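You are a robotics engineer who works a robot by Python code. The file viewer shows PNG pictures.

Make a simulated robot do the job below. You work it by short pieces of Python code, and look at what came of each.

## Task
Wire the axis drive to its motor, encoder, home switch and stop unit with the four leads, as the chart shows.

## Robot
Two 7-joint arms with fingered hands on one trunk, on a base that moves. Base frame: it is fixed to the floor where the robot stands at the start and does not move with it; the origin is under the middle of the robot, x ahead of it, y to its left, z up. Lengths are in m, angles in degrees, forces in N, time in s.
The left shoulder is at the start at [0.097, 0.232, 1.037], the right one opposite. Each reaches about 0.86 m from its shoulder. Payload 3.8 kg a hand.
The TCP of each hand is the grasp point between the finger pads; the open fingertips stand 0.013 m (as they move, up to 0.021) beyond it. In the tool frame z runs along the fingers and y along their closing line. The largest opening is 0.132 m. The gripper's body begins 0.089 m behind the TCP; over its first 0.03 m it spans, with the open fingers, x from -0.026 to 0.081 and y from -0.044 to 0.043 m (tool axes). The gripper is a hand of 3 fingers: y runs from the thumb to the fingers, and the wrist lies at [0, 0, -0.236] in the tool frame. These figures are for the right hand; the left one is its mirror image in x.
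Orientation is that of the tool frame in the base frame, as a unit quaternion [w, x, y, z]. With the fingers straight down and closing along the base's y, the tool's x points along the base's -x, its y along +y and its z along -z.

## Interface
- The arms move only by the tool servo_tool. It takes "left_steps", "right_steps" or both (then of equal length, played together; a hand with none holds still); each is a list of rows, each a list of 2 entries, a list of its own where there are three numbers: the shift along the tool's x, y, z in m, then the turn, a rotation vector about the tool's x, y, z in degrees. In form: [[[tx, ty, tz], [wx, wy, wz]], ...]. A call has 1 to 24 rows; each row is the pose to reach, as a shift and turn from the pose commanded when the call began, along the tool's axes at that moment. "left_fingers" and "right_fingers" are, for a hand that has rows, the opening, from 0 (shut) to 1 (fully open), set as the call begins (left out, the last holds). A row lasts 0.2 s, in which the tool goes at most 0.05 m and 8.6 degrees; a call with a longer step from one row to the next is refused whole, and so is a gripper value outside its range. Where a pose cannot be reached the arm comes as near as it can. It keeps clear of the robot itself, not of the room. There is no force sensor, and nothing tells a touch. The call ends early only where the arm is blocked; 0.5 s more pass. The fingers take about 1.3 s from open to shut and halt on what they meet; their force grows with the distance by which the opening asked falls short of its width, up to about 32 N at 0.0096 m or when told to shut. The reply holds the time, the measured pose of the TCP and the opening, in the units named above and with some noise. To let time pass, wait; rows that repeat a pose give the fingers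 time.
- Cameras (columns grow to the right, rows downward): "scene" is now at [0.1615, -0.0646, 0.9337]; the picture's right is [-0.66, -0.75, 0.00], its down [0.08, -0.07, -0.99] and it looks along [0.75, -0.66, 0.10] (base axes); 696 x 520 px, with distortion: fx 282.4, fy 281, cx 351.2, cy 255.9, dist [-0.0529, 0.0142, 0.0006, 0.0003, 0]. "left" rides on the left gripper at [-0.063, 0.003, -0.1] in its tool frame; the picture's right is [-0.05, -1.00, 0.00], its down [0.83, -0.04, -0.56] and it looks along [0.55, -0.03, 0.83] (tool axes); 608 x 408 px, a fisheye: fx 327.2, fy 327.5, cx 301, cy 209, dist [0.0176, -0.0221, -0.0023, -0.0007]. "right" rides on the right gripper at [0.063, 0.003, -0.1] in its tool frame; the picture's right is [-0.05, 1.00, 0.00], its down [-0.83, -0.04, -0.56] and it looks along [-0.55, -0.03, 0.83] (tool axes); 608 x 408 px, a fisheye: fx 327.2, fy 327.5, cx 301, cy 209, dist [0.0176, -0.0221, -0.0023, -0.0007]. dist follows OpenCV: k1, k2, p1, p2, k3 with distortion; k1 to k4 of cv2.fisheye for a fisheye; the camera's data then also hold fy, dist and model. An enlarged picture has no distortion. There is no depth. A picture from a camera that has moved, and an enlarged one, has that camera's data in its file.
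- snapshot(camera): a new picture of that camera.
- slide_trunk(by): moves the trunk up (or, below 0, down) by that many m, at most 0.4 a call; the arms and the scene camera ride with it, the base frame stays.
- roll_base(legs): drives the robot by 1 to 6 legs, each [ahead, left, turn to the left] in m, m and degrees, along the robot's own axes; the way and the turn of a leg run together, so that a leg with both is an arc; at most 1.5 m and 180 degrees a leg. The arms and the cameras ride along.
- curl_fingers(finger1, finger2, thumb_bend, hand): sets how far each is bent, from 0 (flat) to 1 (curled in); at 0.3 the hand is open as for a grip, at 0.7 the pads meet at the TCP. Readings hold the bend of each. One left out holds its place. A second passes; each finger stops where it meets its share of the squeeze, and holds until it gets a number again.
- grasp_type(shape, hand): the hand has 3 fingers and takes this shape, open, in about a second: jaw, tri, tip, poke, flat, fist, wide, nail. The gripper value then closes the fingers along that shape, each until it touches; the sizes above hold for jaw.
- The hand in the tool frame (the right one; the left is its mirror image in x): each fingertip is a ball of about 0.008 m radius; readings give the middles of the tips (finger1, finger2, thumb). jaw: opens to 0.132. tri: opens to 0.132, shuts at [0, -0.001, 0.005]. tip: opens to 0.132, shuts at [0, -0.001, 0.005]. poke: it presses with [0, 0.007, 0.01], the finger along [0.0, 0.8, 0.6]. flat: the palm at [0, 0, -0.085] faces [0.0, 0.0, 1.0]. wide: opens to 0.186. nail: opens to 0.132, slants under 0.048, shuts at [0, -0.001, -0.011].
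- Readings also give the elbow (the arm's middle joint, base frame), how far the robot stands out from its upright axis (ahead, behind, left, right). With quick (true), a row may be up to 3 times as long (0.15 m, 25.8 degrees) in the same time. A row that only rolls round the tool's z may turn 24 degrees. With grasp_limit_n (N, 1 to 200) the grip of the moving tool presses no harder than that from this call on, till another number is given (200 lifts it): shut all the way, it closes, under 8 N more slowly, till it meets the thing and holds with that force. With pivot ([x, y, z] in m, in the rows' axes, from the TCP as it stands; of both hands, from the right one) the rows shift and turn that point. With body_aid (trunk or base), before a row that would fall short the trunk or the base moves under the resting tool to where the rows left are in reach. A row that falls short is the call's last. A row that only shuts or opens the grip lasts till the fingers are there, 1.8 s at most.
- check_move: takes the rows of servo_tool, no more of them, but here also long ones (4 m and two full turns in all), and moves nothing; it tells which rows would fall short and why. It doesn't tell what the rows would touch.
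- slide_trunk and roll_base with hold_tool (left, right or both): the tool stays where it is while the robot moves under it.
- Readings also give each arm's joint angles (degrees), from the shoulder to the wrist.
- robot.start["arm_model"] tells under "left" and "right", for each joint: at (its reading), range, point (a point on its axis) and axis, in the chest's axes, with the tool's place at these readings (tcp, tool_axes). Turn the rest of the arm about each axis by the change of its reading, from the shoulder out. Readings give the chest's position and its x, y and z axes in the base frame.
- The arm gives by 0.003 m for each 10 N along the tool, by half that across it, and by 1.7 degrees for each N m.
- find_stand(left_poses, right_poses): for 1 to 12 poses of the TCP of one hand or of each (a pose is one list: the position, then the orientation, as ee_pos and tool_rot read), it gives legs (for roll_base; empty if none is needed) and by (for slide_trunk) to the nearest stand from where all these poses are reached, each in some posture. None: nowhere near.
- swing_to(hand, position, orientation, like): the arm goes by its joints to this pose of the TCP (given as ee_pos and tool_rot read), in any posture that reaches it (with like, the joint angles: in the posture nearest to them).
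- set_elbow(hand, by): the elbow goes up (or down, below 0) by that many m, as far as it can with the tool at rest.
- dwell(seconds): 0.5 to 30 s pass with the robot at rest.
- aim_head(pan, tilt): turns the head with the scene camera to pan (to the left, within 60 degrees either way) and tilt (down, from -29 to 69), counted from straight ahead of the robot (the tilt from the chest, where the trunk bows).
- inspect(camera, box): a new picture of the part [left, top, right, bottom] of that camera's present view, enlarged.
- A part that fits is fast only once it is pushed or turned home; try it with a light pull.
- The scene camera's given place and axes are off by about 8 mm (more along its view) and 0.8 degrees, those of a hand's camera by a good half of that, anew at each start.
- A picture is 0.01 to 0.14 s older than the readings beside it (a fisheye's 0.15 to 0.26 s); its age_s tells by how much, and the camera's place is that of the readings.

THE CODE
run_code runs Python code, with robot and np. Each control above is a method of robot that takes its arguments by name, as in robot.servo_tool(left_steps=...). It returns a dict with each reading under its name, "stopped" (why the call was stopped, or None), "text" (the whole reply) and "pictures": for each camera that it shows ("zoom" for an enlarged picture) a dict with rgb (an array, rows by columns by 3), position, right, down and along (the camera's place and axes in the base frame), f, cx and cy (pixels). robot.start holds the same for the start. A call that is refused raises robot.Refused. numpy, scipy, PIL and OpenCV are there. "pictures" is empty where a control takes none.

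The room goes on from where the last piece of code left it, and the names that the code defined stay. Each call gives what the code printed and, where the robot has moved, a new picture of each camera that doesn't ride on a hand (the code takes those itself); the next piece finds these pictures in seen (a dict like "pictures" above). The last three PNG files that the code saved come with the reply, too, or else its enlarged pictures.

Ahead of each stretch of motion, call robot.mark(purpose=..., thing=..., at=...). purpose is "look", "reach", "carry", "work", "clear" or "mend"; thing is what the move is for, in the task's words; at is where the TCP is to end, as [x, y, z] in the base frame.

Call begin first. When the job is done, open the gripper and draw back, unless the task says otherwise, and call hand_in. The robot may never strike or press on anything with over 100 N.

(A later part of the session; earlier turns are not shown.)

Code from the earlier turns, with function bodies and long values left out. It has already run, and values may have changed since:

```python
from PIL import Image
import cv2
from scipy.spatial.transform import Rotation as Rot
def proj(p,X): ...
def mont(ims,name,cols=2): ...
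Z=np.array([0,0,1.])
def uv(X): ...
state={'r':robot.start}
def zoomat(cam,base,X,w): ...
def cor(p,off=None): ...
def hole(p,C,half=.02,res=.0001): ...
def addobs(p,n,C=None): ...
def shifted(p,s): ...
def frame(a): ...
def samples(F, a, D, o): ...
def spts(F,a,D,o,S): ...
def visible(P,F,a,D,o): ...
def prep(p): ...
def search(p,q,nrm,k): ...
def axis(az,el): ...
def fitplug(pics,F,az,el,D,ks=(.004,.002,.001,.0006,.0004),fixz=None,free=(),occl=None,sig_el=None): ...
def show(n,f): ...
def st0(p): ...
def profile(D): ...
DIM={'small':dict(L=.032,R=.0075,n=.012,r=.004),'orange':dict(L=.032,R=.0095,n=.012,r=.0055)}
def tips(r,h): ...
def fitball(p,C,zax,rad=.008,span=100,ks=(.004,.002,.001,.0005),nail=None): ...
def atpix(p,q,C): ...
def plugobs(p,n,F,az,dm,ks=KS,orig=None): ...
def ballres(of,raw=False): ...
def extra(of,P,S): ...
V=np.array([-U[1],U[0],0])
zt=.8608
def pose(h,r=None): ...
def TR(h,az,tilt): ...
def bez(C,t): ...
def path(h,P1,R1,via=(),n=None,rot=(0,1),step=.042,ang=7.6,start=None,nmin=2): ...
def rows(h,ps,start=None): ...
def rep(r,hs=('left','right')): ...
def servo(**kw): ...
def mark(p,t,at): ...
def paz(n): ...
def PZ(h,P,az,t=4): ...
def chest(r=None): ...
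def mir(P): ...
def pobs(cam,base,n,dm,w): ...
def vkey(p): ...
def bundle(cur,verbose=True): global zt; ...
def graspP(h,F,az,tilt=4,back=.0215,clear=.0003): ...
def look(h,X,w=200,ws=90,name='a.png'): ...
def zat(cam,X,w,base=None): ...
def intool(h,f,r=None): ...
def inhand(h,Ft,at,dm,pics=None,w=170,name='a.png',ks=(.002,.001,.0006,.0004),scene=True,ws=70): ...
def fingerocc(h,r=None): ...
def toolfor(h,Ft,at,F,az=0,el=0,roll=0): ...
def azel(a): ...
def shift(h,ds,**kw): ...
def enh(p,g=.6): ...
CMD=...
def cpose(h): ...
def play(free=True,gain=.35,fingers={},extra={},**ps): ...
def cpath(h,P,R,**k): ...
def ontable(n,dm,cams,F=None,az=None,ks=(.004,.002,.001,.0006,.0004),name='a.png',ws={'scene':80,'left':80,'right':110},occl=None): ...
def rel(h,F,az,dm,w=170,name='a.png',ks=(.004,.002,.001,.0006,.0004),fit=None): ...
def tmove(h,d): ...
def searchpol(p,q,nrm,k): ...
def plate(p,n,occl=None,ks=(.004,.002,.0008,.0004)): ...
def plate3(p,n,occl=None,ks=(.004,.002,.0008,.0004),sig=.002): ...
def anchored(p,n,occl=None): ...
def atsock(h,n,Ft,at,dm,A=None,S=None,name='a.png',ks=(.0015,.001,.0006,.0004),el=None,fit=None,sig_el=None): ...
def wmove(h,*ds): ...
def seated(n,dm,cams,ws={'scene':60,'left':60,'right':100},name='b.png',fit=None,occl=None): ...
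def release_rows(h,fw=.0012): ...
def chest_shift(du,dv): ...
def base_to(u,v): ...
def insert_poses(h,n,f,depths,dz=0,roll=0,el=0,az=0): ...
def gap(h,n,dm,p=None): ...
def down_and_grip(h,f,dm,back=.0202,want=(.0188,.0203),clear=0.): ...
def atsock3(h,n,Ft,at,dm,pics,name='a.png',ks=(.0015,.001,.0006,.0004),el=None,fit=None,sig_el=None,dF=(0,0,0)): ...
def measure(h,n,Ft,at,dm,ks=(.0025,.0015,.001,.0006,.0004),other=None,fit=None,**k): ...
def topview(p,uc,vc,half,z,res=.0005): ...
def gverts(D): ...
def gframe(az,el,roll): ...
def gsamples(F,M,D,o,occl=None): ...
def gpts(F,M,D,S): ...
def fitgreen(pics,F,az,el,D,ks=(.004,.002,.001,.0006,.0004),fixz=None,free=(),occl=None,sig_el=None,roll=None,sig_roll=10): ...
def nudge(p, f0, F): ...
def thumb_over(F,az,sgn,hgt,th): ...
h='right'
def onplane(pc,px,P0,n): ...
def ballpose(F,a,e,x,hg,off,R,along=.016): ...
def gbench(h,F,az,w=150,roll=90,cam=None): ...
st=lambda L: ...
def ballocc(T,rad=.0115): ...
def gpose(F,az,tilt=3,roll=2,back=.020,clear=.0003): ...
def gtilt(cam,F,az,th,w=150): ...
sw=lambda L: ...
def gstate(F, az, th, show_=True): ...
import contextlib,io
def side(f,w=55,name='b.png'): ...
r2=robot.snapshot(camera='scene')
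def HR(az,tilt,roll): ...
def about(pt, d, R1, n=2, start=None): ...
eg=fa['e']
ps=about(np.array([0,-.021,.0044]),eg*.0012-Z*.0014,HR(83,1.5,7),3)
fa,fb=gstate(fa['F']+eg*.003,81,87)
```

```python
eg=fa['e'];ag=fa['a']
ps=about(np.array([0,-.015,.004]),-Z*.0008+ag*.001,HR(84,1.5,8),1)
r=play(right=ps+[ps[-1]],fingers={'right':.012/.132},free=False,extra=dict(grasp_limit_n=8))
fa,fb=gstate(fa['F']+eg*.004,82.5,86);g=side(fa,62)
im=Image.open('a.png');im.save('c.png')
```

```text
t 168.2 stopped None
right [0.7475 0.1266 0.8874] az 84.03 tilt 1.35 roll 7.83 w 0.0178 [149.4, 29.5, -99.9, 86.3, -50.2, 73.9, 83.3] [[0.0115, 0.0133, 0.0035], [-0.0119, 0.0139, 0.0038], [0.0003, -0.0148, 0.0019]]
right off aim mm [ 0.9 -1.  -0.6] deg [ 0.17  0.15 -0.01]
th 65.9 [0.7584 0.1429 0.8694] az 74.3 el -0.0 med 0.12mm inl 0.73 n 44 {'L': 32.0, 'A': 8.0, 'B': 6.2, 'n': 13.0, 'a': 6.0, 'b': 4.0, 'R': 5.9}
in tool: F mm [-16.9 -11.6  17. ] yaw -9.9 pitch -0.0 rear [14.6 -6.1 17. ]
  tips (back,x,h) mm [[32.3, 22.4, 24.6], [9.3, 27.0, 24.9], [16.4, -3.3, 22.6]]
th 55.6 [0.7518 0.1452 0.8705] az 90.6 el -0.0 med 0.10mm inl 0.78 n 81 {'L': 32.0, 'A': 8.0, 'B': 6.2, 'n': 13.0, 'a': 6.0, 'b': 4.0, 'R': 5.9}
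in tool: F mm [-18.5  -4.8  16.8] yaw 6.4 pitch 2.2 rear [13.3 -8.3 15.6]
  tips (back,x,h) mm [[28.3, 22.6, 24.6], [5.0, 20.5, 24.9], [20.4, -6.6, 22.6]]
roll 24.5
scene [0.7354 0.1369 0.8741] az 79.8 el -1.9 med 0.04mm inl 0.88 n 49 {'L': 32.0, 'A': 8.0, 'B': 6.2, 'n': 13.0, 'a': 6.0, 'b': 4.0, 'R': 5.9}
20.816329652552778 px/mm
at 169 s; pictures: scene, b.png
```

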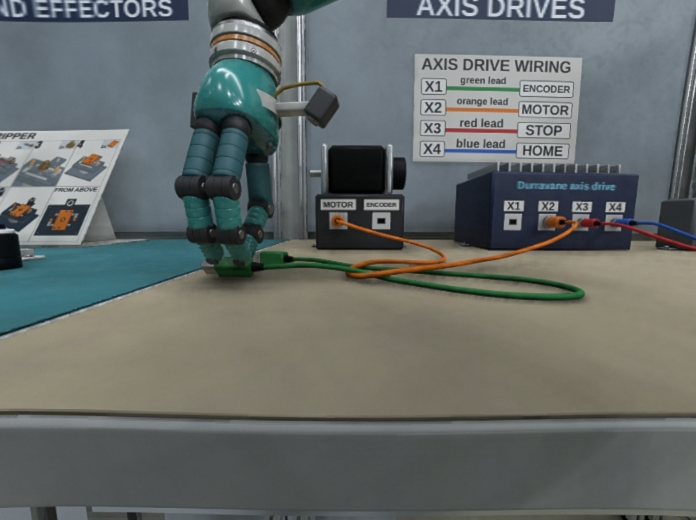

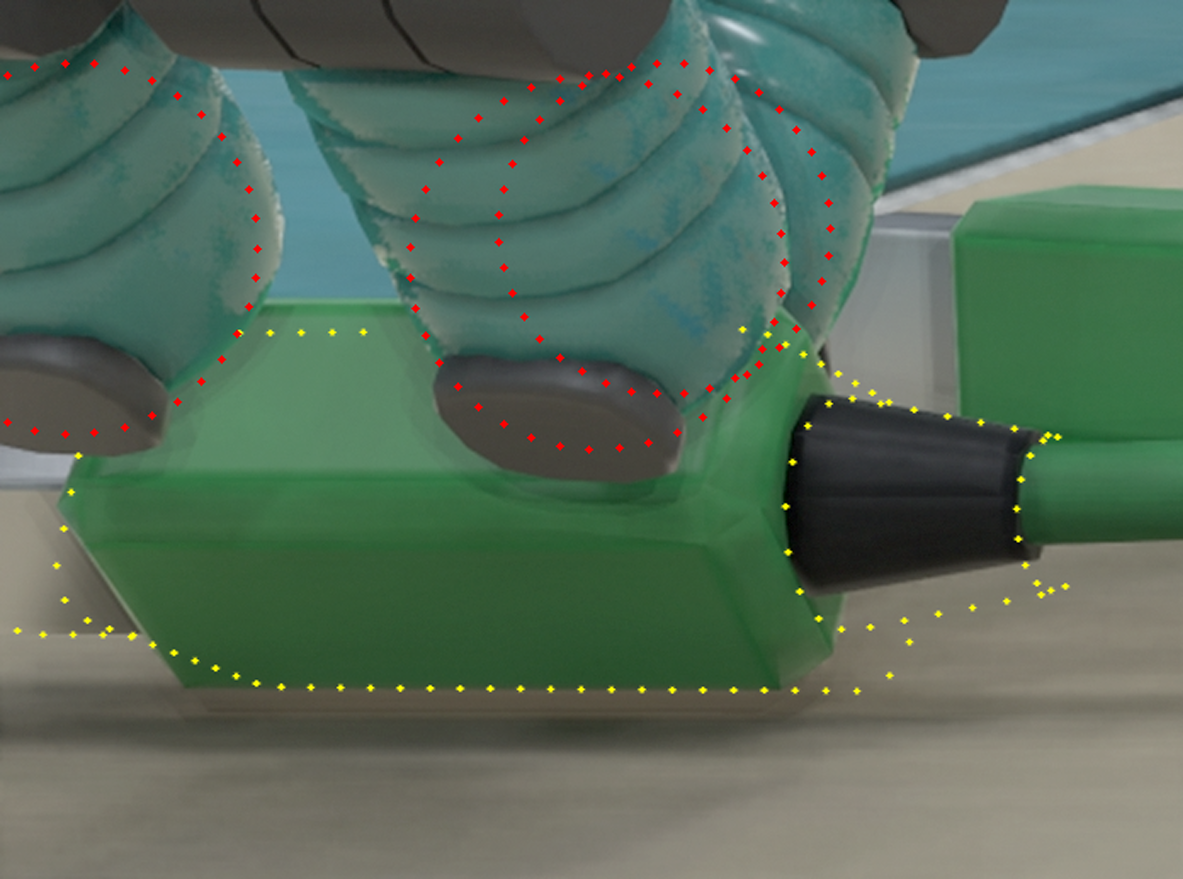

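```python
fa,fb=gstate(fb['F'],88,48)
print({k:v for k,v in state['r'].items() if k.startswith('right_') and ('bend' in k or 'width' in k or 'shape' in k)})
```

```text
th 53.7 [0.753  0.1456 0.8706] az 90.0 el 0.0 med 0.10mm inl 0.78 n 92 {'L': 32.0, 'A': 8.0, 'B': 6.2, 'n': 13.0, 'a': 6.0, 'b': 4.0, 'R': 5.9}
in tool: F mm [-19.1  -5.8  16.6] yaw 5.8 pitch 2.1 rear [12.7 -9.  15.4]
  tips (back,x,h) mm [[29.0, 23.1, 24.6], [5.6, 21.3, 24.9], [20.7, -6.0, 22.6]]
th 48.4 [0.7518 0.1461 0.8708] az 90.6 el -0.0 med 0.10mm inl 0.85 n 82 {'L': 32.0, 'A': 8.0, 'B': 6.2, 'n': 13.0, 'a': 6.0, 'b': 4.0, 'R': 5.9}
in tool: F mm [-19.5  -4.6  16.6] yaw 6.4 pitch 2.2 rear [12.3 -8.1 15.3]
  tips (back,x,h) mm [[29.3, 21.3, 24.6], [6.0, 19.2, 24.9], [21.3, -7.9, 22.6]]
{'right_gripper_width': 0.0178, 'right_shape': 'jaw', 'right_bend': [0.67, 0.67, 0.65]}
at 169 s; pictures: none, as the robot has not moved
```

View /workdir/runs/start0/a.png

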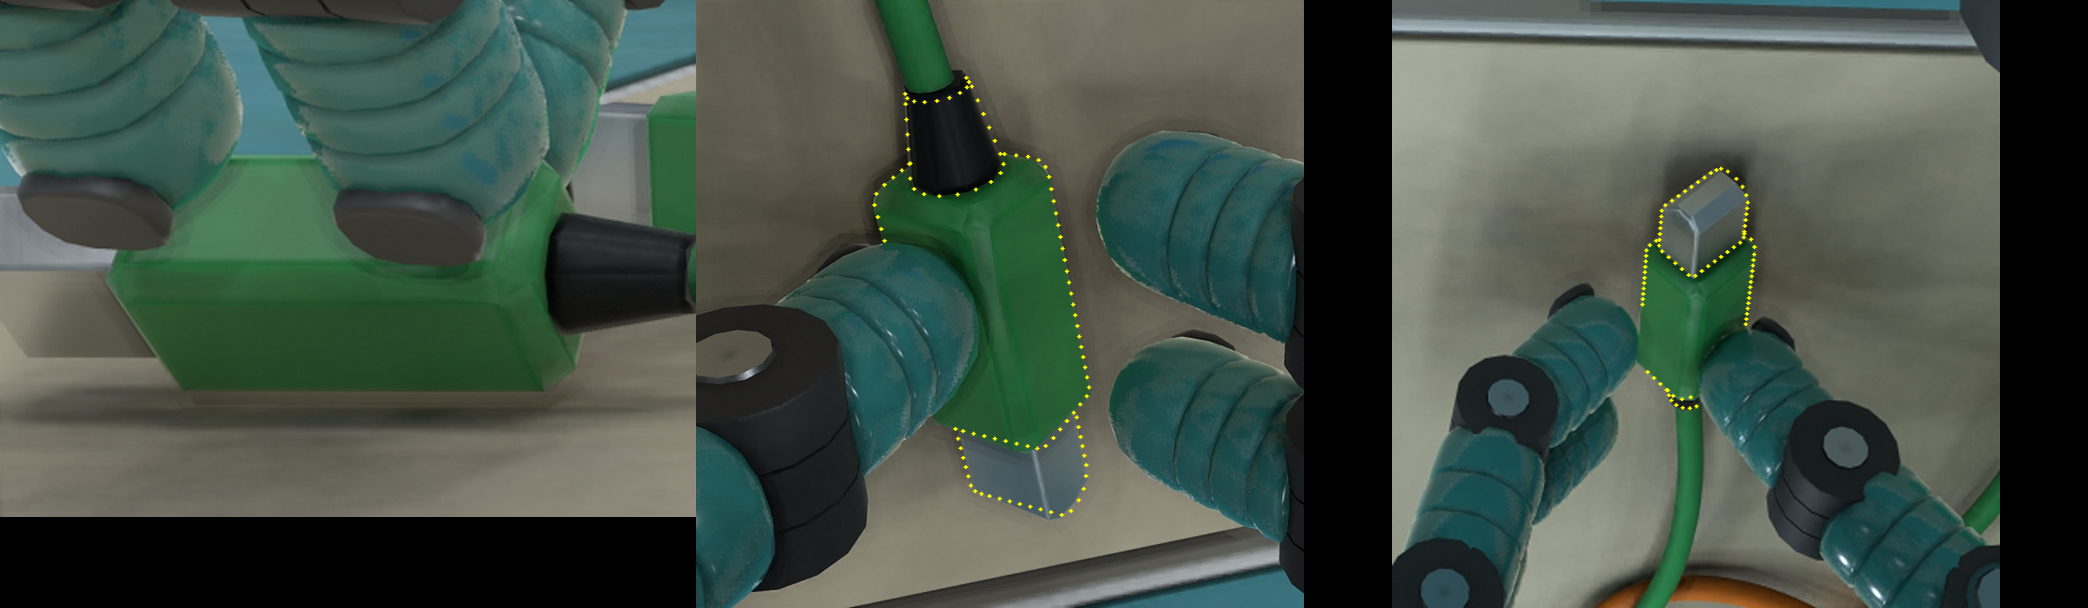

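```python
import shutil,os,importlib.util,time
print([ (c,shutil.which(c)) for c in ['gcc','cc','clang','tcc','g++']], [(m,importlib.util.find_spec(m) is not None) for m in ['numba','cffi']], os.cpu_count())
```

```text
[('gcc', None), ('cc', None), ('clang', None), ('tcc', None), ('g++', None)] [('numba', False), ('cffi', False)] 2
at 169 s; pictures: none, as the robot has not moved
```

```python
f32=np.float32
def samples(n,seed=0):
    g=np.random.default_rng(seed);u=lambda a,b:g.uniform(a,b,n).astype(f32)
    return dict(muf=u(.6,1.4),mub=u(.35,1.),mun=u(.1,.8),tau=u(9,24),fl=u(-.4,.1),ex=u(-1,1),ez=u(-1.2,1.2),eD=u(-.7,.7),eT=u(-.6,.6),pro=u(-.5,1.2),k=u(2,4))
def sim2d(WP,S,th0=0.,dt=8e-4,T=3.2,rec=False):
    # WP: (n,K,4) waypoints of finger ball x, height, hand roll deg, ball distance
    n,K,_=WP.shape;WP=WP.astype(f32);W=.15;m=5e-5;I=m*40;md=1e-4;kc=8.;cc=.012
    th=np.full(n,np.radians(th0),f32);cx=(-6.2*np.cos(th)+8*np.sin(th)).astype(f32);cy=(6.2*np.sin(th)+8*np.cos(th)).astype(f32);vx=np.zeros(n,f32);vy=vx.copy();w=vx.copy()
    def cmd(t):
        s=min(t/T*(K-1),K-1-1e-6);i=int(s);q=WP[:,i]+(WP[:,i+1]-WP[:,i])*f32(s-i);r=q[:,2]*f32(np.pi/180);D=q[:,3]+S['eD']
        fx=q[:,0]+S['ex'];fy=q[:,1]+S['ez'];return np.stack([fx,fx-D*np.cos(r)]),np.stack([fy,fy-D*np.sin(r)+S['eT']]),r
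    gx,gy,r=cmd(0);px,py=gx.copy(),gy.copy();ux=np.zeros((2,n),f32);uy=ux.copy();sg=np.array([[1],[-1]],f32)
    st=np.zeros((4,n),f32);sb=st.copy();CX=np.array([[6.2],[6.2],[-6.2],[-6.2]],f32);CY=np.array([[8],[-8],[8],[-8]],f32)
    rad=np.array([[8],[8],[1],[1]],f32);mu=np.stack([S['muf'],S['muf'],S['mun'],S['mun']]);fmax=np.zeros(n,f32);H=[];N=int(T/dt)+100;wr=np.zeros(n,f32)
    for it in range(N):
        if it%4==0:
            r0=r;gx,gy,r=cmd(it*dt);wr=(r-r0)/f32(4*dt);an=sg*f32(np.radians(5))+r;L=7+S['pro'];ox=np.concatenate([0*an,L*np.sin(an)]);oy=np.concatenate([0*an,-L*np.cos(an)])
        c=np.cos(th);s=np.sin(th)
        rx=CX*c+CY*s;ry=CY*c-CX*s;pen=-(cy+ry);Nn=np.maximum(kc*pen-cc*(vy-w*rx),0)*(pen>0);vt=vx+w*ry;lim=S['mub']*Nn
        sb=np.clip(sb-kc*dt*vt,-lim,lim);ft=np.clip(sb-cc*vt,-lim,lim)
        Fx=ft.sum(0)+S['fl']*W;Fy=Nn.sum(0)-W;M=(ry*ft-rx*Nn).sum(0)-S['tau']*W*th/f32(np.pi/2)-2e-2*w
        dx=np.concatenate([px,px])+ox-cx;dy=np.concatenate([py,py])+oy-cy;X=dx*c-dy*s;Y=dx*s+dy*c;qX=np.clip(X,-6.2,6.2);qY=np.clip(Y,-8,8);nX=X-qX;nY=Y-qY;d=np.sqrt(nX*nX+nY*nY)+f32(1e-6);nX/=d;nY/=d
        nx=nX*c+nY*s;ny=nY*c-nX*s;rx=qX*c+qY*s;ry=qY*c-qX*s;pen=rad-d
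        rvx=np.concatenate([ux,ux])-wr*(oy-ny*rad)-vx-w*ry;rvy=np.concatenate([uy,uy])+wr*(ox-nx*rad)-vy+w*rx
        Nn=np.maximum(kc*pen-cc*(rvx*nx+rvy*ny),0)*(pen>0);vt=rvx*ny-rvy*nx;lim=mu*Nn;st=np.clip(st+kc*dt*vt,-lim,lim);ft=np.clip(st+cc*vt,-lim,lim)
        fx=ft*ny-Nn*nx;fy=-ft*nx-Nn*ny;Fx+=fx.sum(0);Fy+=fy.sum(0);M+=(ry*fx-rx*fy).sum(0)
        low=np.maximum(8,1-oy[2:])-py;bz=np.maximum(low,0)*kc
        ux+=dt/md*(S['k']*(gx-px)-.03*ux-fx[:2]-fx[2:]);uy+=dt/md*(S['k']*(gy-py)-.03*uy-fy[:2]-fy[2:]+bz);px+=dt*ux;py+=dt*uy
        vx+=dt/m*Fx-vx*.01;vy+=dt/m*Fy-vy*.01;w+=dt/I*M;cx+=dt*vx;cy+=dt*vy;th+=dt*w
        if it%20==0:
            if it*dt<T*.85: fmax=np.maximum(fmax,np.maximum(Nn.max(0),bz.max(0)))
            if rec: H.append(np.stack([np.degrees(th),cx,cy,px[0],py[0],px[1],py[1],Nn[0]+Nn[2],Nn[1]+Nn[3]]))
    return dict(th=np.degrees(th),cx=cx,cy=cy,px=px,py=py,N=Nn[:2]+Nn[2:],fmax=fmax,H=np.array(H),roll=np.degrees(r))
def score(o):
    rel=o['th']+o['roll']-90;off=o['py'].mean(0)-o['cy']
    return (np.abs(rel)<14)&(off<5)&(o['N'].min(0)>3),rel,off
def run1(wp,n=400,th0=0,rec=True,T=3.2,seed=0):
    S=samples(n,seed);o=sim2d(np.repeat(np.array(wp,float)[None],n,0),S,th0,T=T,rec=rec);ok,rel,off=score(o)
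    print('ok %.2f'%ok.mean(),'rel',np.round(np.percentile(rel,[5,25,50,75,95])),'off',np.round(np.percentile(off,[5,50,95]),1),'fmax',np.round(np.percentile(o['fmax'],[50,95]),1));return o,S,ok
t0=time.time()
wp=[(-3,27,15,33.5),(-3,21.5,15,33.5),(1,21.5,15,33.5),(6,21.3,15,33.5),(11,20,15,33.5),(15,18.5,15,33.5),(18.5,16.5,13,33.5),(21.5,13.5,8,33.5),(23,10.5,3,33.5),(23.5,9,0,33.5),(20.5,9,0,27.5),(20.5,14,0,27.5)]
o,S,ok=run1(wp);print(time.time()-t0)
np.set_printoptions(suppress=True,linewidth=160);print(np.round(np.median(o['H'][::9],axis=2),1))
```

```text
ok 0.81 rel [-90. -13. -11.  -3.  -0.] off [0.1 1.5 3.6] fmax [4.9 7.5]
2.008384943008423
[[  0.   -6.2   8.   -3.1  27.  -35.4  18.3   0.    0. ]
 [ -0.   -6.2   8.   -3.1  24.4 -35.4  15.8   0.    0. ]
 [  1.   -6.1   7.7  -2.9  23.3 -35.4  13.1   3.9   0. ]
 [  5.1  -5.4   7.9  -1.5  23.1 -33.6  12.8   4.3   0. ]
 [ 12.3  -4.3   8.5   0.6  23.2 -31.6  12.8   4.7   0. ]
 [ 20.9  -2.9   9.    3.1  23.2 -29.2  12.7   4.8   0. ]
 [ 29.8  -1.5   9.4   5.8  23.  -26.7  12.6   4.6   0. ]
 [ 38.7   0.1   9.5   8.4  22.5 -24.3  12.    4.7   0. ]
 [ 47.5   1.5   9.3  11.1  21.7 -21.8  11.4   4.4   0. ]
 [ 54.8   2.7   9.1  13.3  20.9 -19.7  10.7   4.1   0. ]
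 [ 61.5   3.8   8.7  15.2  19.9 -17.8   9.9   3.5   0. ]
 [ 67.5   4.6   8.3  17.   18.6 -16.1   9.5   2.7   0. ]
 [ 72.4   4.8   8.   18.6  17.3 -14.5   9.1   0.9   0. ]
 [ 77.5   4.8   7.6  20.   15.6 -13.3   8.9   0.1   0.1]
 [ 72.6   5.2   8.   21.2  13.9 -12.    8.9   0.    0.1]
 [ 69.7   5.7   8.4  22.   12.3 -11.3   8.9   0.    0.1]
 [ 71.5   6.2   8.3  22.8  10.9 -10.7   8.8   0.    0.1]
 [ 73.5   6.4   8.1  23.1  10.  -10.4   8.9   0.    0.1]
 [ 75.1   6.6   8.   23.4   9.2 -10.1   9.    0.    0.1]
 [ 76.9   6.7   7.9  22.8   8.9  -9.4   9.    1.6   1.6]
 [ 78.6   6.8   7.8  22.3   8.8  -8.9   9.2   4.4   4.5]
 [ 79.3   6.8   9.5  22.2  10.5  -8.8  11.    5.1   5.2]
 [ 79.3   6.8  12.   22.2  12.9  -8.8  13.5   5.1   5.2]]
at 169 s; pictures: none, as the robot has not moved
```

```python
base=np.array(wp[1:10],float)
def mk(z):
    W=base.copy();W[:,:3]+=z[:27].reshape(9,3);W[:,3]+=z[27]
    W[-1,1]=9;W[-1,2]=0
    a=W[0].copy();a[1]=27;b=W[-1].copy();b[0]-=3.5;b[3]-=7;c=b.copy();c[1]=13
    return np.vstack([a,W,b,c])
def reward(o):
    ok,rel,off=score(o)
    return (np.abs(rel)<25)*(o['N'].min(0)>3)*(1-.4*np.minimum((rel/16)**2,1.5)-.15*np.clip(off-2.5,0,3))-.03*np.maximum(o['fmax']-9,0)
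zm=np.zeros(28);zs=np.r_[np.tile([1.2,1.0,2.5],9),.8];gen_=np.random.default_rng(1)
def cem(iters,P=48,n=56):
    global zm,zs
    for it in range(iters):
        S=samples(n,int(gen_.integers(1e6)));S={k:np.tile(v,P) for k,v in S.items()}
        e=gen_.normal(size=(P,28));e[:,:27]=((e[:,:27].reshape(P,9,3)+np.roll(e[:,:27].reshape(P,9,3),1,1))/1.414).reshape(P,27);e[0]=0
        Zs=zm+zs*e;o=sim2d(np.repeat(np.array([mk(z) for z in Zs]),n,0),S,T=2.4);R=reward(o).reshape(P,n).mean(1);el=np.argsort(-R)[:10]
        zm=.3*zm+.7*Zs[el].mean(0);zs=.75*zs+.25*Zs[el].std(0);print(it,round(R[0],2),round(R[el].mean(),2),end=' | ')
t0=time.time();cem(14);print(time.time()-t0);print(np.round(mk(zm),1))
```

```text
0 0.79 0.85 | 1 0.85 0.91 | 2 0.87 0.89 | 3 0.91 0.92 | 4 0.91 0.93 | 5 0.91 0.92 | 6 0.92 0.93 | 7 0.92 0.94 | 8 0.91 0.95 | 9 0.94 0.96 | 10 0.97 0.97 | 11 0.97 0.97 | 12 0.97 0.98 | 13 0.99 0.99 | 58.56768012046814
[[-3.2 27.  15.8 31.4]
 [-3.2 21.7 15.8 31.4]
 [ 1.7 21.7 19.2 31.4]
 [ 5.7 21.6 17.7 31.4]
 [10.2 19.5 15.1 31.4]
 [15.4 17.3 17.3 31.4]
 [19.8 16.3 15.2 31.4]
 [22.6 12.6  8.1 31.4]
 [22.9  7.1  1.8 31.4]
 [22.6  9.   0.  31.4]
 [19.1  9.   0.  24.4]
 [19.1 13.   0.  24.4]]
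at 169 s; pictures: none, as the robot has not moved
```

```python
def full(L,D):
    L=[tuple(p)+(D,) for p in L];a=list(L[0]);a[1]=27;b=list(L[-1]);b[0]-=3.5;b[3]-=7;c=list(b);c[1]=13;return [a]+L+[b,c]
cands={'A':([(-3.2,21.6,17),(1.5,21.5,17),(6,21.2,17),(10.5,19.6,17),(15.3,17.6,16.5),(19.5,15.8,14),(22.3,12.5,8),(23,8,2),(22.8,8.6,1)],31.4),
'B':([(-3.2,21,17),(1.5,21,17),(6,20.7,17),(10.5,19.2,17),(15,17.4,16.5),(19,15.3,13),(22,12,7),(23,8,2),(22.8,8.6,1)],31.4),
'C':([(-3.2,21,17),(1.5,21,17),(6,20.7,17),(10.5,19.2,17),(15,17.4,16.5),(19,15.3,13),(22,12,7),(23,8,2),(22.8,8.6,1)],32.6),
'D':([(-3.2,21,17),(1.5,21,17),(6,20.7,17),(10.5,19.2,17),(15,17.4,16.5),(18.5,15.3,13),(21,12,7),(22,8,2),(22,8.6,1)],30.4),
'E':([(-5,21,17),(0,21,17),(5,20.7,17),(10,19.2,17),(15,17.4,16.5),(19,15.3,13),(22,12,7),(23,8,2),(22.8,8.6,1)],31.4)}
for k,(L,D) in cands.items():
    print(k,end=' ');o,S,ok=run1(full(L,D),n=1000,seed=5,rec=(k=='B'))
    if k=='B':
        print(np.round(np.median(o['H'][::9],axis=2),1));print({p:round(float(S[p][~ok].mean()),2) for p in S})
```

```text
A ok 1.00 rel [-4. -2. -1. -0.  1.] off [1.5 2.3 3.1] fmax [5.3 7.5]
B ok 1.00 rel [-4. -2. -1. -1.  0.] off [1.5 2.4 3.2] fmax [5.9 8.3]
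[[  0.   -6.2   8.   -3.2  27.1 -33.3  17.9   0.    0. ]
 [  0.   -6.2   8.   -3.2  24.3 -33.3  15.1   0.    0. ]
 [  1.1  -6.1   7.7  -3.   23.1 -33.3  12.2   4.4   0. ]
 [  5.9  -5.2   7.9  -1.3  23.  -31.2  11.9   4.9   0. ]
 [ 14.3  -4.    8.5   1.1  23.1 -28.8  11.9   5.5   0. ]
 [ 22.5  -2.7   9.    3.5  23.  -26.6  11.8   5.6   0. ]
 [ 30.6  -1.3   9.3   5.9  22.8 -24.4  11.6   5.4   0. ]
 [ 38.8   0.1   9.3   8.4  22.3 -22.2  10.9   5.7   0. ]
 [ 47.1   1.4   9.2  10.8  21.5 -19.9  10.2   5.7   0. ]
 [ 55.2   2.7   8.9  13.2  20.6 -17.7   9.5   5.4   0. ]
 [ 63.3   3.9   8.4  15.4  19.3 -15.6   8.8   4.4   0. ]
 [ 70.9   4.7   7.9  17.4  17.7 -13.8   8.7   3.    0. ]
 [ 79.6   4.8   7.2  19.2  16.1 -12.2   8.6   1.2   0.4]
 [ 87.    5.2   6.4  20.6  14.3 -11.    8.7   0.8   0.8]
 [ 89.8   6.    6.1  21.9  12.6  -9.9   8.8   0.4   1.1]
 [ 89.8   6.5   6.1  22.5  10.6  -9.4   8.5   0.2   1.2]
 [ 89.8   6.9   6.1  23.    8.7  -9.    8.2   0.2   1.2]
 [ 89.7   7.    6.1  23.    8.6  -8.9   8.3   0.3   1. ]
 [ 89.2   7.    6.3  23.    8.7  -8.9   8.5   0.4   0.9]
 [ 89.1   7.1   6.3  22.6   8.8  -8.5   8.6   3.5   3.7]
 [ 89.1   7.1   6.3  22.1   8.8  -8.1   8.6   7.3   7.5]
 [ 87.8   7.2   7.7  22.1  10.3  -7.9   9.8   8.3   8.3]
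 [ 87.6   7.2   9.8  22.1  12.4  -7.9  11.9   8.3   8.3]]
code139:11: RuntimeWarning: Mean of empty slice.
  print(np.round(np.median(o['H'][::9],axis=2),1));print({p:round(float(S[p][~ok].mean()),2) for p in S})
numpy/_core/_methods.py:144: RuntimeWarning: invalid value encountered in divide
  ret = ret.dtype.type(ret / rcount)
{'muf': nan, 'mub': nan, 'mun': nan, 'tau': nan, 'fl': nan, 'ex': nan, 'ez': nan, 'eD': nan, 'eT': nan, 'pro': nan, 'k': nan}
C ok 1.00 rel [-12. -10.  -7.  -2.   0.] off [-0.2  1.2  3. ] fmax [5.9 8.3]
D ok 1.00 rel [-3. -2. -1. -0.  1.] off [1.9 2.7 3.6] fmax [5.9 8.3]
E ok 1.00 rel [-4. -2. -1. -1.  0.] off [1.5 2.4 3.4] fmax [7.  9.3]
at 169 s; pictures: none, as the robot has not moved
```

```python
WG=.0154;FB=np.array([0,.0155,.0052]);TB=np.array([0,-.0163,.0042])
def fpose(piv,az,x,hg,roll,tilt=0,back=.020):
    a=axis(np.radians(az),0);e=np.cross(Z,a);R=HR(az,tilt,roll+1.8)   # +1.8: the thumb tip sits 1 mm short
    B=piv-a*back+e*x/1000;B=B+Z*(zt+hg/1000-B[2]);return B-R@FB,R
piv=(fa['piv']+fb['piv'])/2
Ps,Rs=fpose(piv,90,-4,29,17)
print(uv(Ps),[(np.round((Ps+Rs@q-piv)@np.cross(Z,axis(np.pi/2,0))*1000,1),np.round(((Ps+Rs@q)[2]-zt)*1000,1)) for q in (FB,TB)])
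Pc,Rc=CMD[h]
ps=cpath(h,Ps,Rs,via=[(Pc+Ps)/2+Z*.003],n=4)
mark('mend','green lead plug (roll it into the grip)',Ps)
r=play(right=ps+[ps[-1]],fingers={'right':WG/.132},gain=.5)
fa,fb=gstate(piv-V*0-np.cross(Z,axis(np.pi/2,0))*.0062,90,2);g=side(fa,70)
```

```text
[0.775  0.1259 0.8898] [(np.float64(-4.0), np.float64(29.0)), (np.float64(-34.4), np.float64(19.7))]
t 170.6 stopped None
right [0.7761 0.1248 0.8911] az 90.43 tilt 0.17 roll 18.74 w 0.0150 [142.7, 23.9, -97.2, 66.3, -44.7, 88.8, 66.0] [[0.0106, 0.0147, 0.0053], [-0.0123, 0.0157, 0.0048], [0.0002, -0.0166, 0.0037]]
right off aim mm [ 1.  -1.1  1.3] deg [ 0.06 -0.03 -0.46]
th 3.7 [0.7617 0.1454 0.8693] az 86.5 el -0.0 med 0.11mm inl 0.75 n 73 {'L': 32.0, 'A': 8.0, 'B': 6.2, 'n': 13.0, 'a': 6.0, 'b': 4.0, 'R': 5.9}
in tool: F mm [-20.7   6.5  25.3] yaw -3.8 pitch -1.1 rear [11.2  8.6 25.9]
  tips (back,x,h) mm [[31.4, -6.5, 29.9], [8.6, -4.1, 30.7], [18.9, -35.8, 21.4]]
th -5.1 [0.7596 0.1448 0.8683] az 85.9 el 0.0 med 0.09mm inl 0.73 n 86 {'L': 32.0, 'A': 8.0, 'B': 6.2, 'n': 13.0, 'a': 6.0, 'b': 4.0, 'R': 5.9}
in tool: F mm [-20.1   8.1  26.9] yaw -4.4 pitch -1.3 rear [11.8 10.5 27.6]
  tips (back,x,h) mm [[30.6, -10.0, 29.9], [7.8, -7.4, 30.7], [17.8, -39.2, 21.4]]
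roll 89.0
scene [0.7626 0.1474 0.869 ] az 88.7 el 0.1 med 0.07mm inl 0.89 n 107 {'L': 32.0, 'A': 8.0, 'B': 6.2, 'n': 13.0, 'a': 6.0, 'b': 4.0, 'R': 5.9}
18.178015847575633 px/mm
at 171 s; pictures: scene, b.png
```

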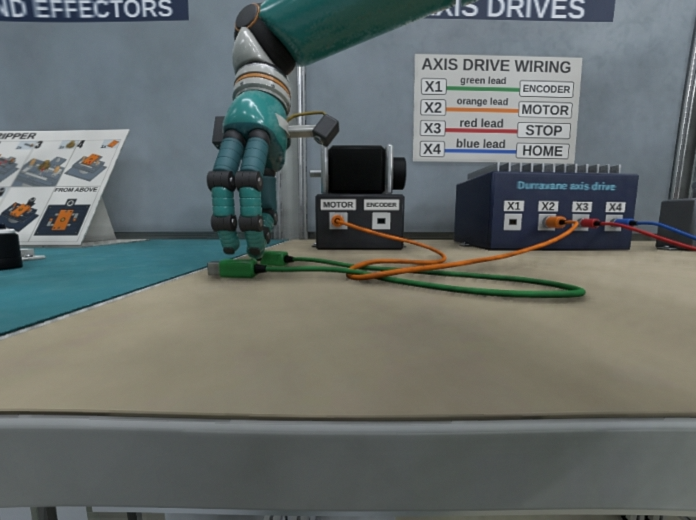

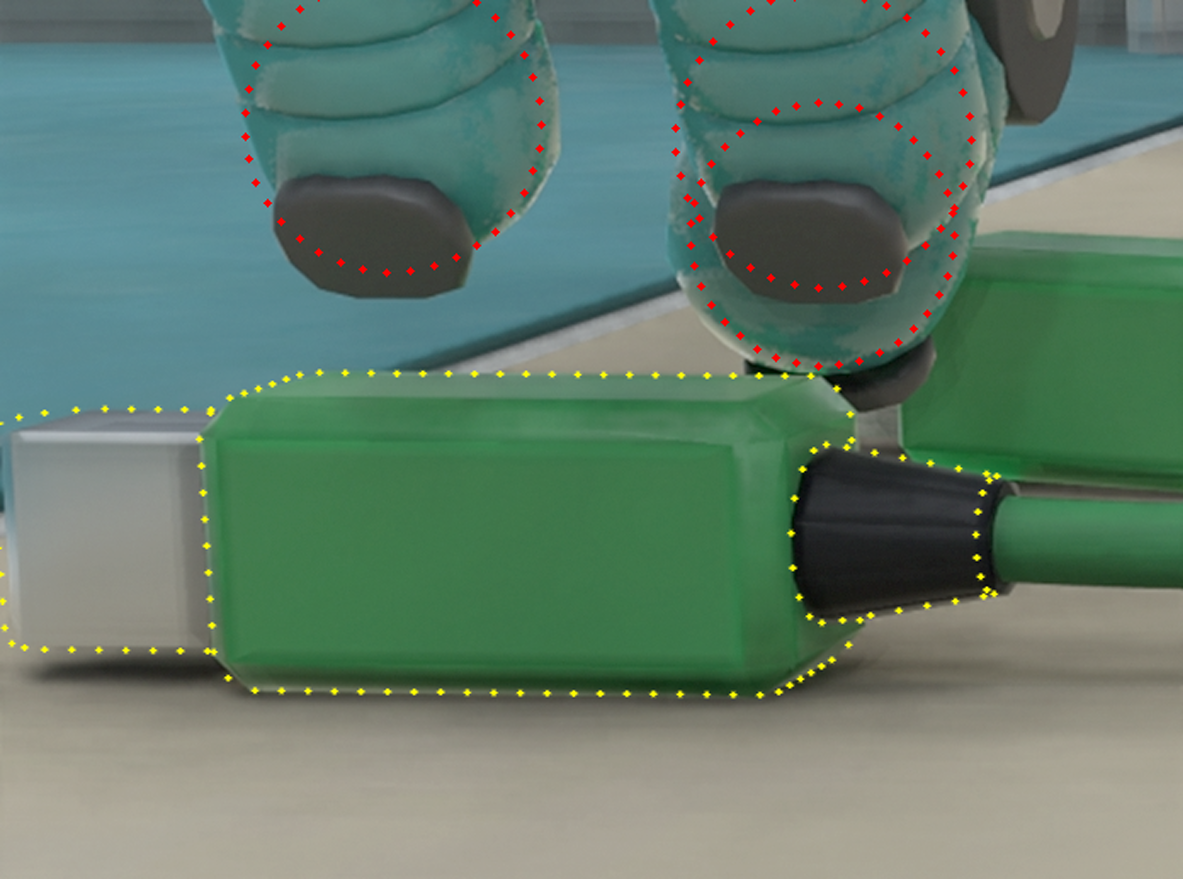

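View /workdir/runs/start0/a.png

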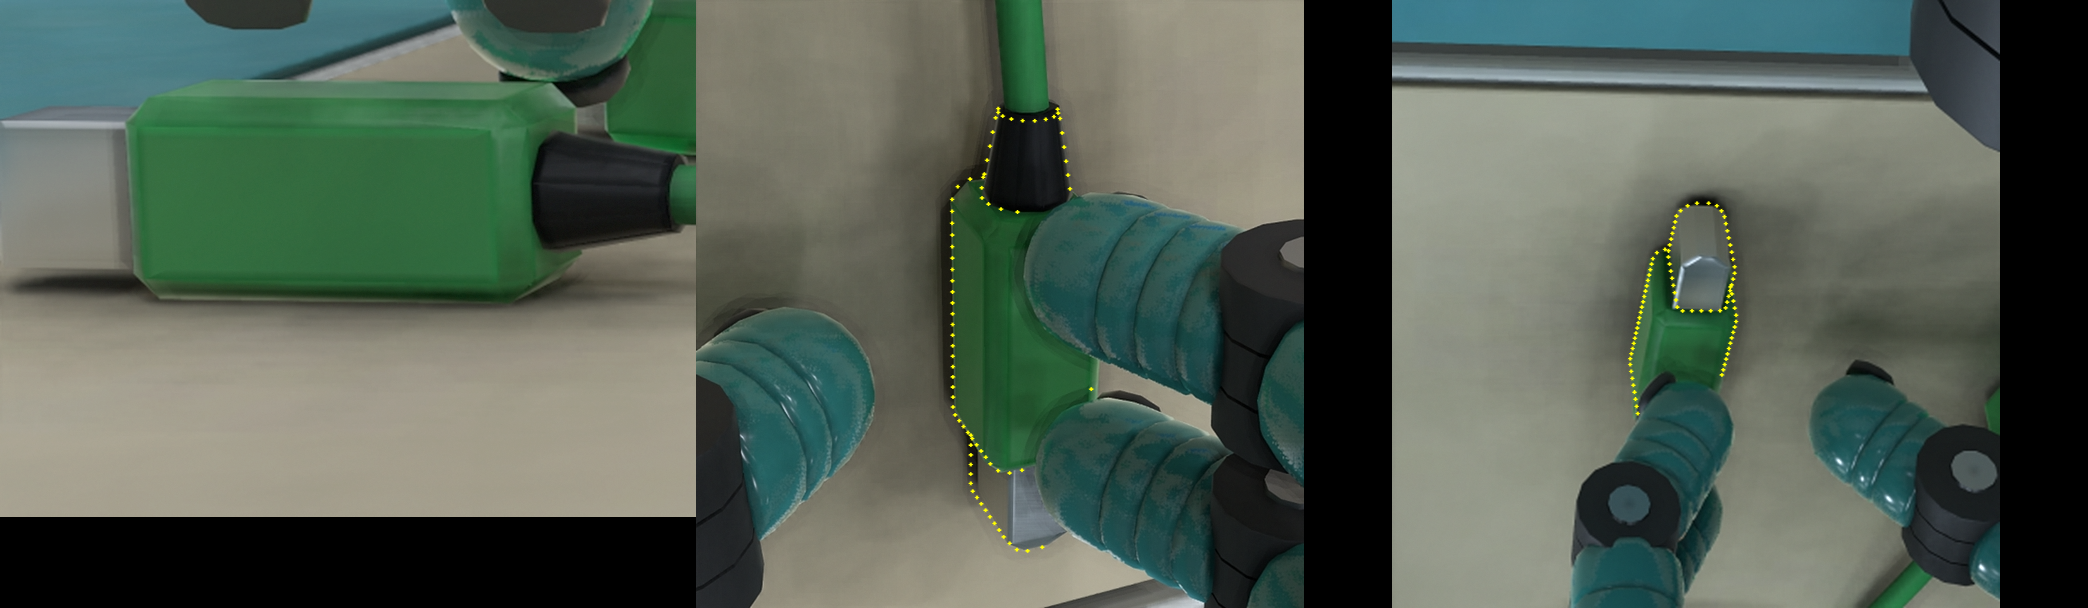

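```python
def standfit(F,az,dzreal=0):
    A=zat(h,F-axis(np.radians(az),0)*.014,150);hz=zt+.008+dzreal;F=F+Z*(hz-F[2])
    f=fitgreen([A],F,az,0,DIM['green'],fixz=hz,sig_el=.1,roll=90,sig_roll=.3,occl=fingerocc(h));show(h,f);Ft,at=intool(h,f)
    P,R=CMD[h];f['Fc']=P+R@Ft;f['azc']=azel(R@at)[0];print('by aim',uv(f['Fc']),f['azc']);return f
CMD[h]=(CMD[h][0]-Z*.00035,CMD[h][1])
fs=standfit(fa['F'],86.4,.001)
def stroke(fs,sg=1,L=[(-4,25,17,0),(-4,22,17,0),(-3.5,21,17,0),(1,21,17,0),(6,20.7,17,0),(10.5,19.3,17,0),(15,17.6,16.5,0),(19,15.6,13,.5),(22,12.6,7,1.5),(23,9.6,2.5,2.5),(23,8.9,1,3)]):
    az=fs['azc'];piv=fs['Fc']+np.cross(Z,axis(np.radians(az),0))*.0062
    return [fpose(piv,az,x,hg,ro,ti,back=.0198) for x,hg,ro,ti in L]
ps=stroke(fs)
for P,R in ps: print(np.round([((P+R@q)[2]-zt)*1000 for q in (FB+[.012,0,0],FB-[.012,0,0],TB)],1),end='')
print(robot.check_move(right_steps=rows(h,ps,CMD[h]))['text'][:100])
```

```text
roll 90.0
right [0.7621 0.1446 0.8699] az 86.6 el 0.0 med 0.09mm inl 0.71 n 70 {'L': 32.0, 'A': 8.0, 'B': 6.2, 'n': 13.0, 'a': 6.0, 'b': 4.0, 'R': 5.9}
in tool: F mm [-19.8   6.3  24.6] yaw -3.7 pitch -1.1 rear [12.1  8.4 25.2]
by aim [0.7616 0.1451 0.8689] 86.34714759245165
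[25.  25.  15.7][22.  22.  12.7][21.  21.  11.7][21.  21.  11.7][20.7 20.7 11.4][19.3 19.3 10. ][17.6 17.6  8.6][15.5 15.7  8.4][12.3 12.9  8.7][ 9.1 10.1  8.2][8.3 9.5 8.3]every row is in reach
right fingertips at the last pose, as now bent (base frame): [[0.715, -0.191,
at 171 s; pictures: scene, 727_zoom.png
```

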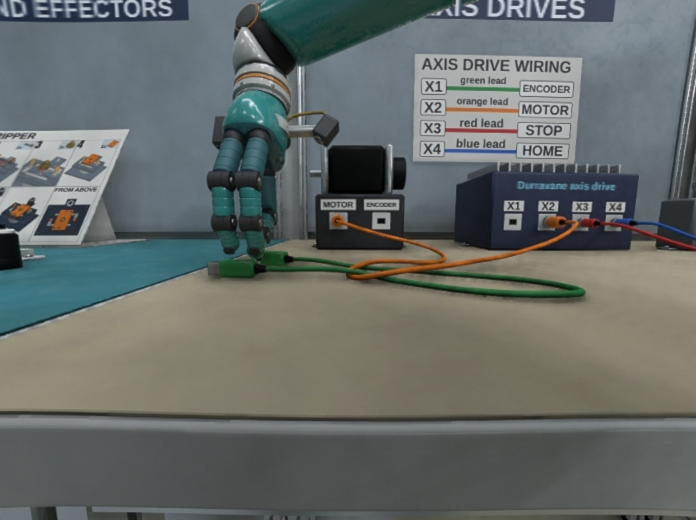

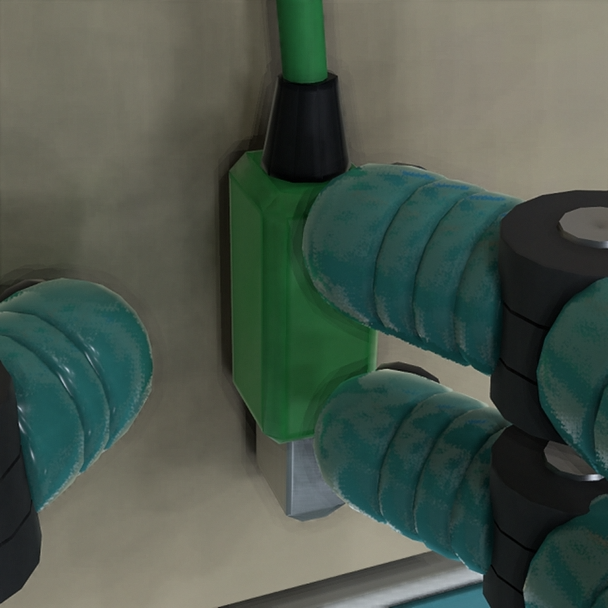

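```python
LS=[(-4,25,17,0),(-4,22,17,0),(-3.5,21,17,0),(1,21,17,0),(6,20.7,17,0),(10.5,19.3,16.5,0),(15,17.6,15,0),(19,15.6,11.7,.5),(22,12.6,6.5,1.5),(23,9.6,2,2.5),(23,8.9,1,3)]
ps=stroke(fs,L=LS)
mark('work','green lead plug (roll it into the grip)',ps[-1][0])
r=play(right=ps[:6],free=False)
eg=np.cross(Z,axis(np.radians(fs['azc']),0))
fa,fb=gstate(fs['F']+eg*.007,86.4,45)
```

```text
t 172.1 stopped None
right [0.7602 0.1242 0.8817] az 86.15 tilt 0.18 roll 18.57 w 0.0161 [142.9, 26.3, -97.6, 73.1, -44.6, 83.9, 72.7] [[0.0117, 0.0159, 0.0047], [-0.0123, 0.0157, 0.0048], [0.0002, -0.0166, 0.0037]]
right off aim mm [ 0.2 -1.2  1.4] deg [-0.27 -0.24  0.13]
th 32.1 [0.7533 0.146  0.871 ] az 86.5 el 0.0 med 0.06mm inl 0.79 n 70 {'L': 32.0, 'A': 8.0, 'B': 6.2, 'n': 13.0, 'a': 6.0, 'b': 4.0, 'R': 5.9}
in tool: F mm [-21.3   4.5  12.9] yaw 0.3 pitch 0.3 rear [10.7  4.3 12.7]
  tips (back,x,h) mm [[32.9, 7.4, 21.4], [8.9, 7.1, 21.3], [21.6, -23.8, 12.0]]
th 31.6 [0.7542 0.1458 0.871 ] az 88.5 el -0.0 med 0.08mm inl 0.76 n 83 {'L': 32.0, 'A': 8.0, 'B': 6.2, 'n': 13.0, 'a': 6.0, 'b': 4.0, 'R': 5.9}
in tool: F mm [-21.1   3.6  12.6] yaw 2.1 pitch 0.9 rear [10.9  2.4 12.1]
  tips (back,x,h) mm [[32.4, 9.4, 21.4], [8.4, 8.2, 21.3], [22.2, -22.2, 12.0]]
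at 172 s; pictures: scene
```

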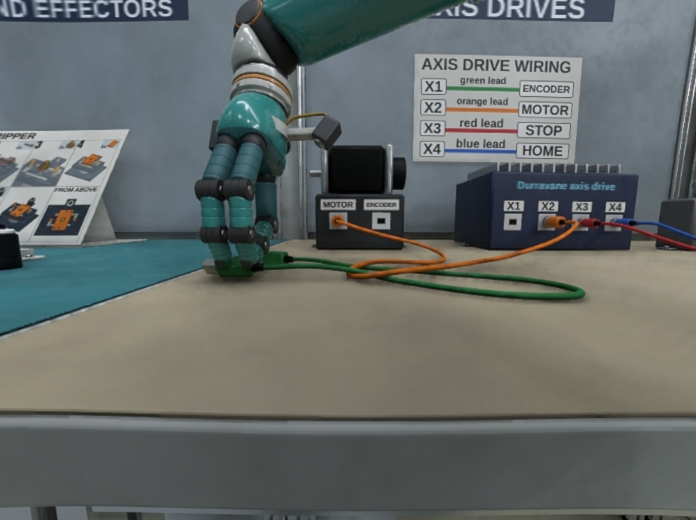

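View /workdir/runs/start0/a.png

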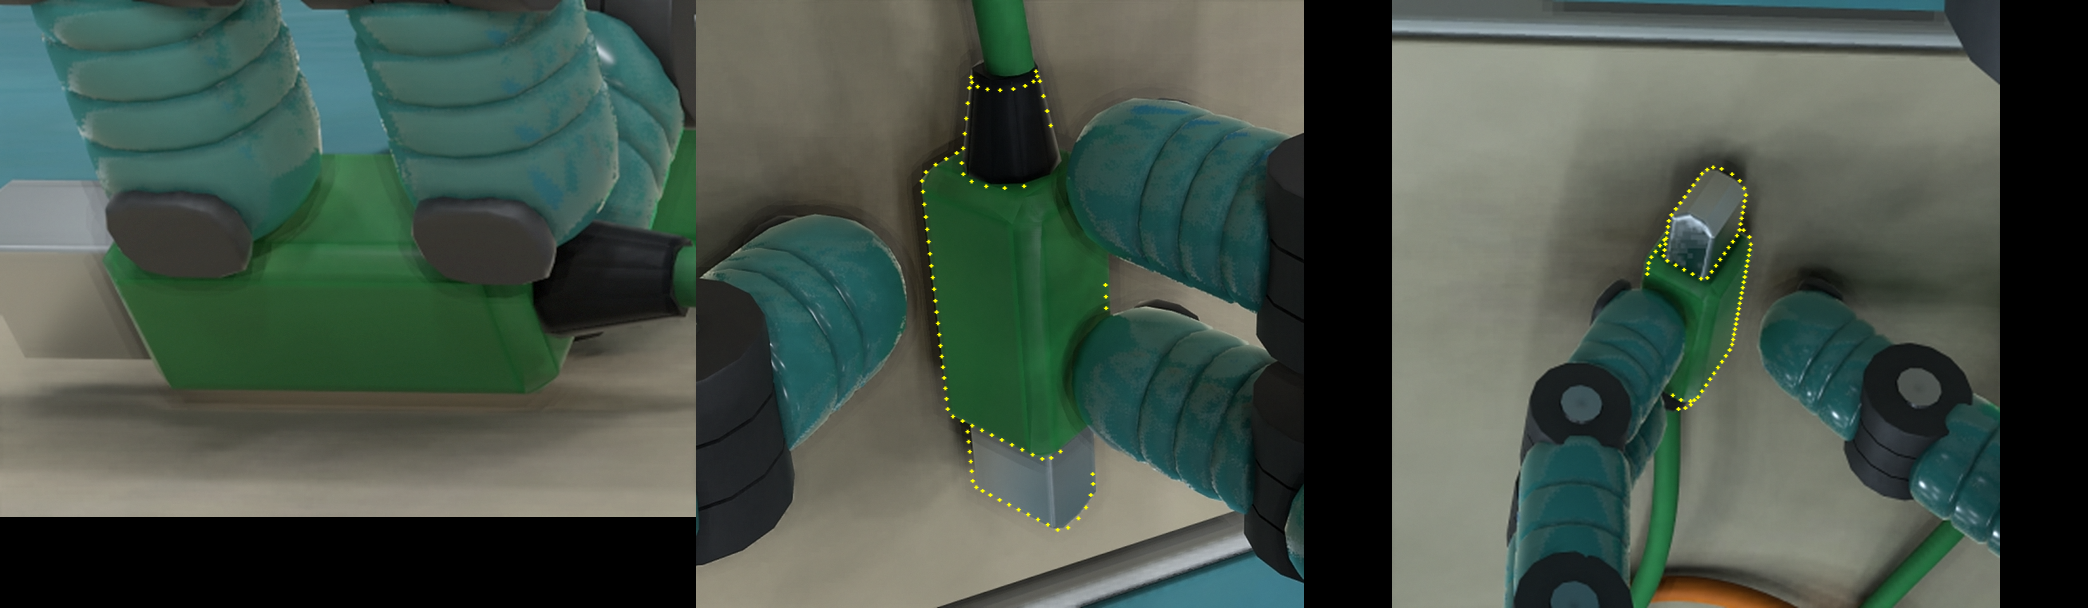

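```python
def samples(n,seed=0):
    g=np.random.default_rng(seed);u=lambda a,b:g.uniform(a,b,n).astype(f32)
    ez=u(-.7,.7)
    return dict(muf=u(.4,1.3),mub=u(.35,1.),mun=u(.1,.8),tau=u(9,24),fl=u(-.4,.1),ex=u(-.8,.8),ez=ez+1.4,eD=u(-.7,.7),eT=u(-.6,.6),pro=u(.8,2.4),k=u(2,4))
base=np.array([(8.2,20,16.5,31.7),(11,18.7,16.5,31.7),(14,17,15,31.7),(17,15,12,31.7),(19.5,13,9,31.7),(21.5,11,5,31.7),(22.6,9,2,31.7),(23,8.3,1,31.7),(23,8.5,0,31.7)],float)
def mk(z):
    W=base.copy();W[1:,:3]+=z[:27].reshape(9,3)[1:]
    W[-1,1]=8.5;W[-1,2]=0
    a=W[0].copy();a[1]=21.4;b=W[-1].copy();b[0]-=3.5;b[3]-=7;c=b.copy();c[1]=13
    return np.vstack([a,W,b,c])
o,S,ok=run1(mk(np.zeros(28)),n=600,th0=32,T=2.4);print(np.round(np.median(o['H'][::9],axis=2),1))
zm=np.zeros(28);zs=np.r_[np.tile([1.,1.0,2.],9),0]
_s=sim2d
def cem(iters,P=48,n=56):
    global zm,zs
    for it in range(iters):
        S=samples(n,int(gen_.integers(1e6)));S={k:np.tile(v,P) for k,v in S.items()}
        e=gen_.normal(size=(P,28));e[:,:27]=((e[:,:27].reshape(P,9,3)+np.roll(e[:,:27].reshape(P,9,3),1,1))/1.414).reshape(P,27);e[0]=0
        Zs=zm+zs*e;o=sim2d(np.repeat(np.array([mk(z) for z in Zs]),n,0),S,32,T=2.0);R=reward(o).reshape(P,n).mean(1);el=np.argsort(-R)[:10]
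        zm=.3*zm+.7*Zs[el].mean(0);zs=.75*zs+.25*Zs[el].std(0);print(it,round(R[0],2),round(R[el].mean(),2),end=' | ')
cem(16);print();print(np.round(mk(zm),1));o,S,ok=run1(mk(zm),n=600,th0=32,T=2.4);print(np.round(np.median(o['H'][::9],axis=2),1))
```

```text
ok 0.53 rel [-90. -89.  -7.  -1.   0.] off [1.8 2.8 5.4] fmax [3.4 9.4]
[[ 32.   -1.   10.    8.2  22.9 -22.2  13.8   2.3   0. ]
 [ 25.5  -2.1   9.6   8.3  22.4 -22.2  13.    1.4   0. ]
 [ 29.2  -1.5   9.5   9.1  21.7 -21.5  12.1   2.3   0. ]
 [ 37.   -0.4   9.5  11.   20.8 -19.7  11.2   2.4   0. ]
 [ 45.1   0.    9.3  13.   19.7 -17.9  10.6   0.5   0.1]
 [ 53.1   1.    8.8  15.   18.4 -16.2  10.2   0.3   0.2]
 [ 60.4   2.2   8.3  17.   16.9 -14.5  10.    0.1   0.2]
 [ 67.    3.2   8.   18.7  15.5 -13.    9.9   0.    0.3]
 [ 73.    4.1   7.9  20.1  14.1 -11.7   9.8   0.    0.3]
 [ 76.2   5.    7.7  21.4  12.7 -10.6   9.9   0.    0.3]
 [ 78.7   5.6   7.5  22.2  11.4  -9.8   9.8   0.    0.3]
 [ 80.9   6.    7.3  22.7  10.4  -9.3   9.7   0.    0.3]
 [ 81.1   6.3   7.3  23.   10.   -9.1   9.7   0.    0.4]
 [ 80.8   6.4   7.4  23.   10.   -9.    9.8   0.    0.2]
 [ 81.1   6.7   7.5  22.6  10.   -8.6  10.    1.3   1.6]
 [ 82.4   7.    7.5  21.6  10.   -7.6  10.    5.3   5.9]
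 [ 83.2   7.1   9.3  21.5  12.2  -7.4  12.2   6.1   6.6]
 [ 83.2   7.1  11.4  21.5  14.4  -7.4  14.4   6.1   6.6]]
0 0.46 0.49 | 1 0.43 0.45 | 2 0.55 0.55 | 3 0.56 0.56 | 4 0.51 0.51 | 5 0.61 0.62 | 6 0.48 0.48 | 7 0.52 0.52 | 8 0.53 0.53 | 9 0.51 0.51 | 10 0.44 0.44 | 11 0.44 0.44 | 12 0.6 0.62 | 13 0.7 0.7 | 14 0.54 0.54 | 15 0.57 0.57 | 
[[ 8.2 21.4 16.5 31.7]
 [ 8.2 20.  16.5 31.7]
 [ 9.7 17.7 19.8 31.7]
 [12.9 15.9 17.5 31.7]
 [16.6 14.9 13.8 31.7]
 [19.6 13.9 10.8 31.7]
 [22.2 11.4  6.4 31.7]
 [23.6  6.   1.4 31.7]
 [22.   5.  -0.8 31.7]
 [21.2  8.5  0.  31.7]
 [17.7  8.5  0.  24.7]
 [17.7 13.   0.  24.7]]
ok 0.54 rel [-91. -90.  -7.  -2.   1.] off [1.5 2.4 3.1] fmax [6.6 9.6]
[[ 32.   -1.   10.    8.2  22.9 -22.2  13.8   2.3   0. ]
 [ 25.5  -2.1   9.6   8.3  22.4 -22.2  13.    1.4   0. ]
 [ 28.7  -1.6   9.4   8.8  21.5 -21.7  11.3   2.9   0. ]
 [ 35.3  -0.7   9.2   9.9  20.4 -20.4   9.2   4.4   0. ]
 [ 44.4  -0.9   8.9  12.   18.7 -18.7   9.    2.    0.1]
 [ 52.9  -0.4   8.1  14.2  17.6 -16.8   9.1   0.2   0.2]
 [ 60.3   1.5   8.   16.6  16.8 -14.7   9.4   0.1   0.2]
 [ 66.8   3.1   8.   18.5  16.  -12.9   9.6   0.    0.2]
 [ 72.    4.5   8.   20.3  14.9 -11.3   9.7   0.    0.3]
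 [ 75.5   5.7   7.8  22.   13.1  -9.8   9.7   0.    0.3]
 [ 82.    6.4   7.2  23.   10.   -8.9   9.1   0.    0.3]
 [ 82.4   6.8   7.2  23.3   8.9  -8.6   8.8   0.    0.1]
 [ 81.1   6.2   7.3  22.3   8.8  -9.6   8.8   0.1   0. ]
 [ 80.5   5.7   7.7  21.6   9.3 -10.3   9.3   0.1   0.1]
 [ 80.6   5.5   8.   20.8  10.  -10.2  10.    1.5   1.6]
 [ 82.    5.4   8.   19.9  10.   -9.2  10.    5.5   5.5]
 [ 82.6   5.4  10.2  19.7  12.2  -9.1  12.2   6.2   6.2]
 [ 82.6   5.4  12.4  19.7  14.4  -9.1  14.5   6.2   6.2]]
at 172 s; pictures: none, as the robot has not moved
```

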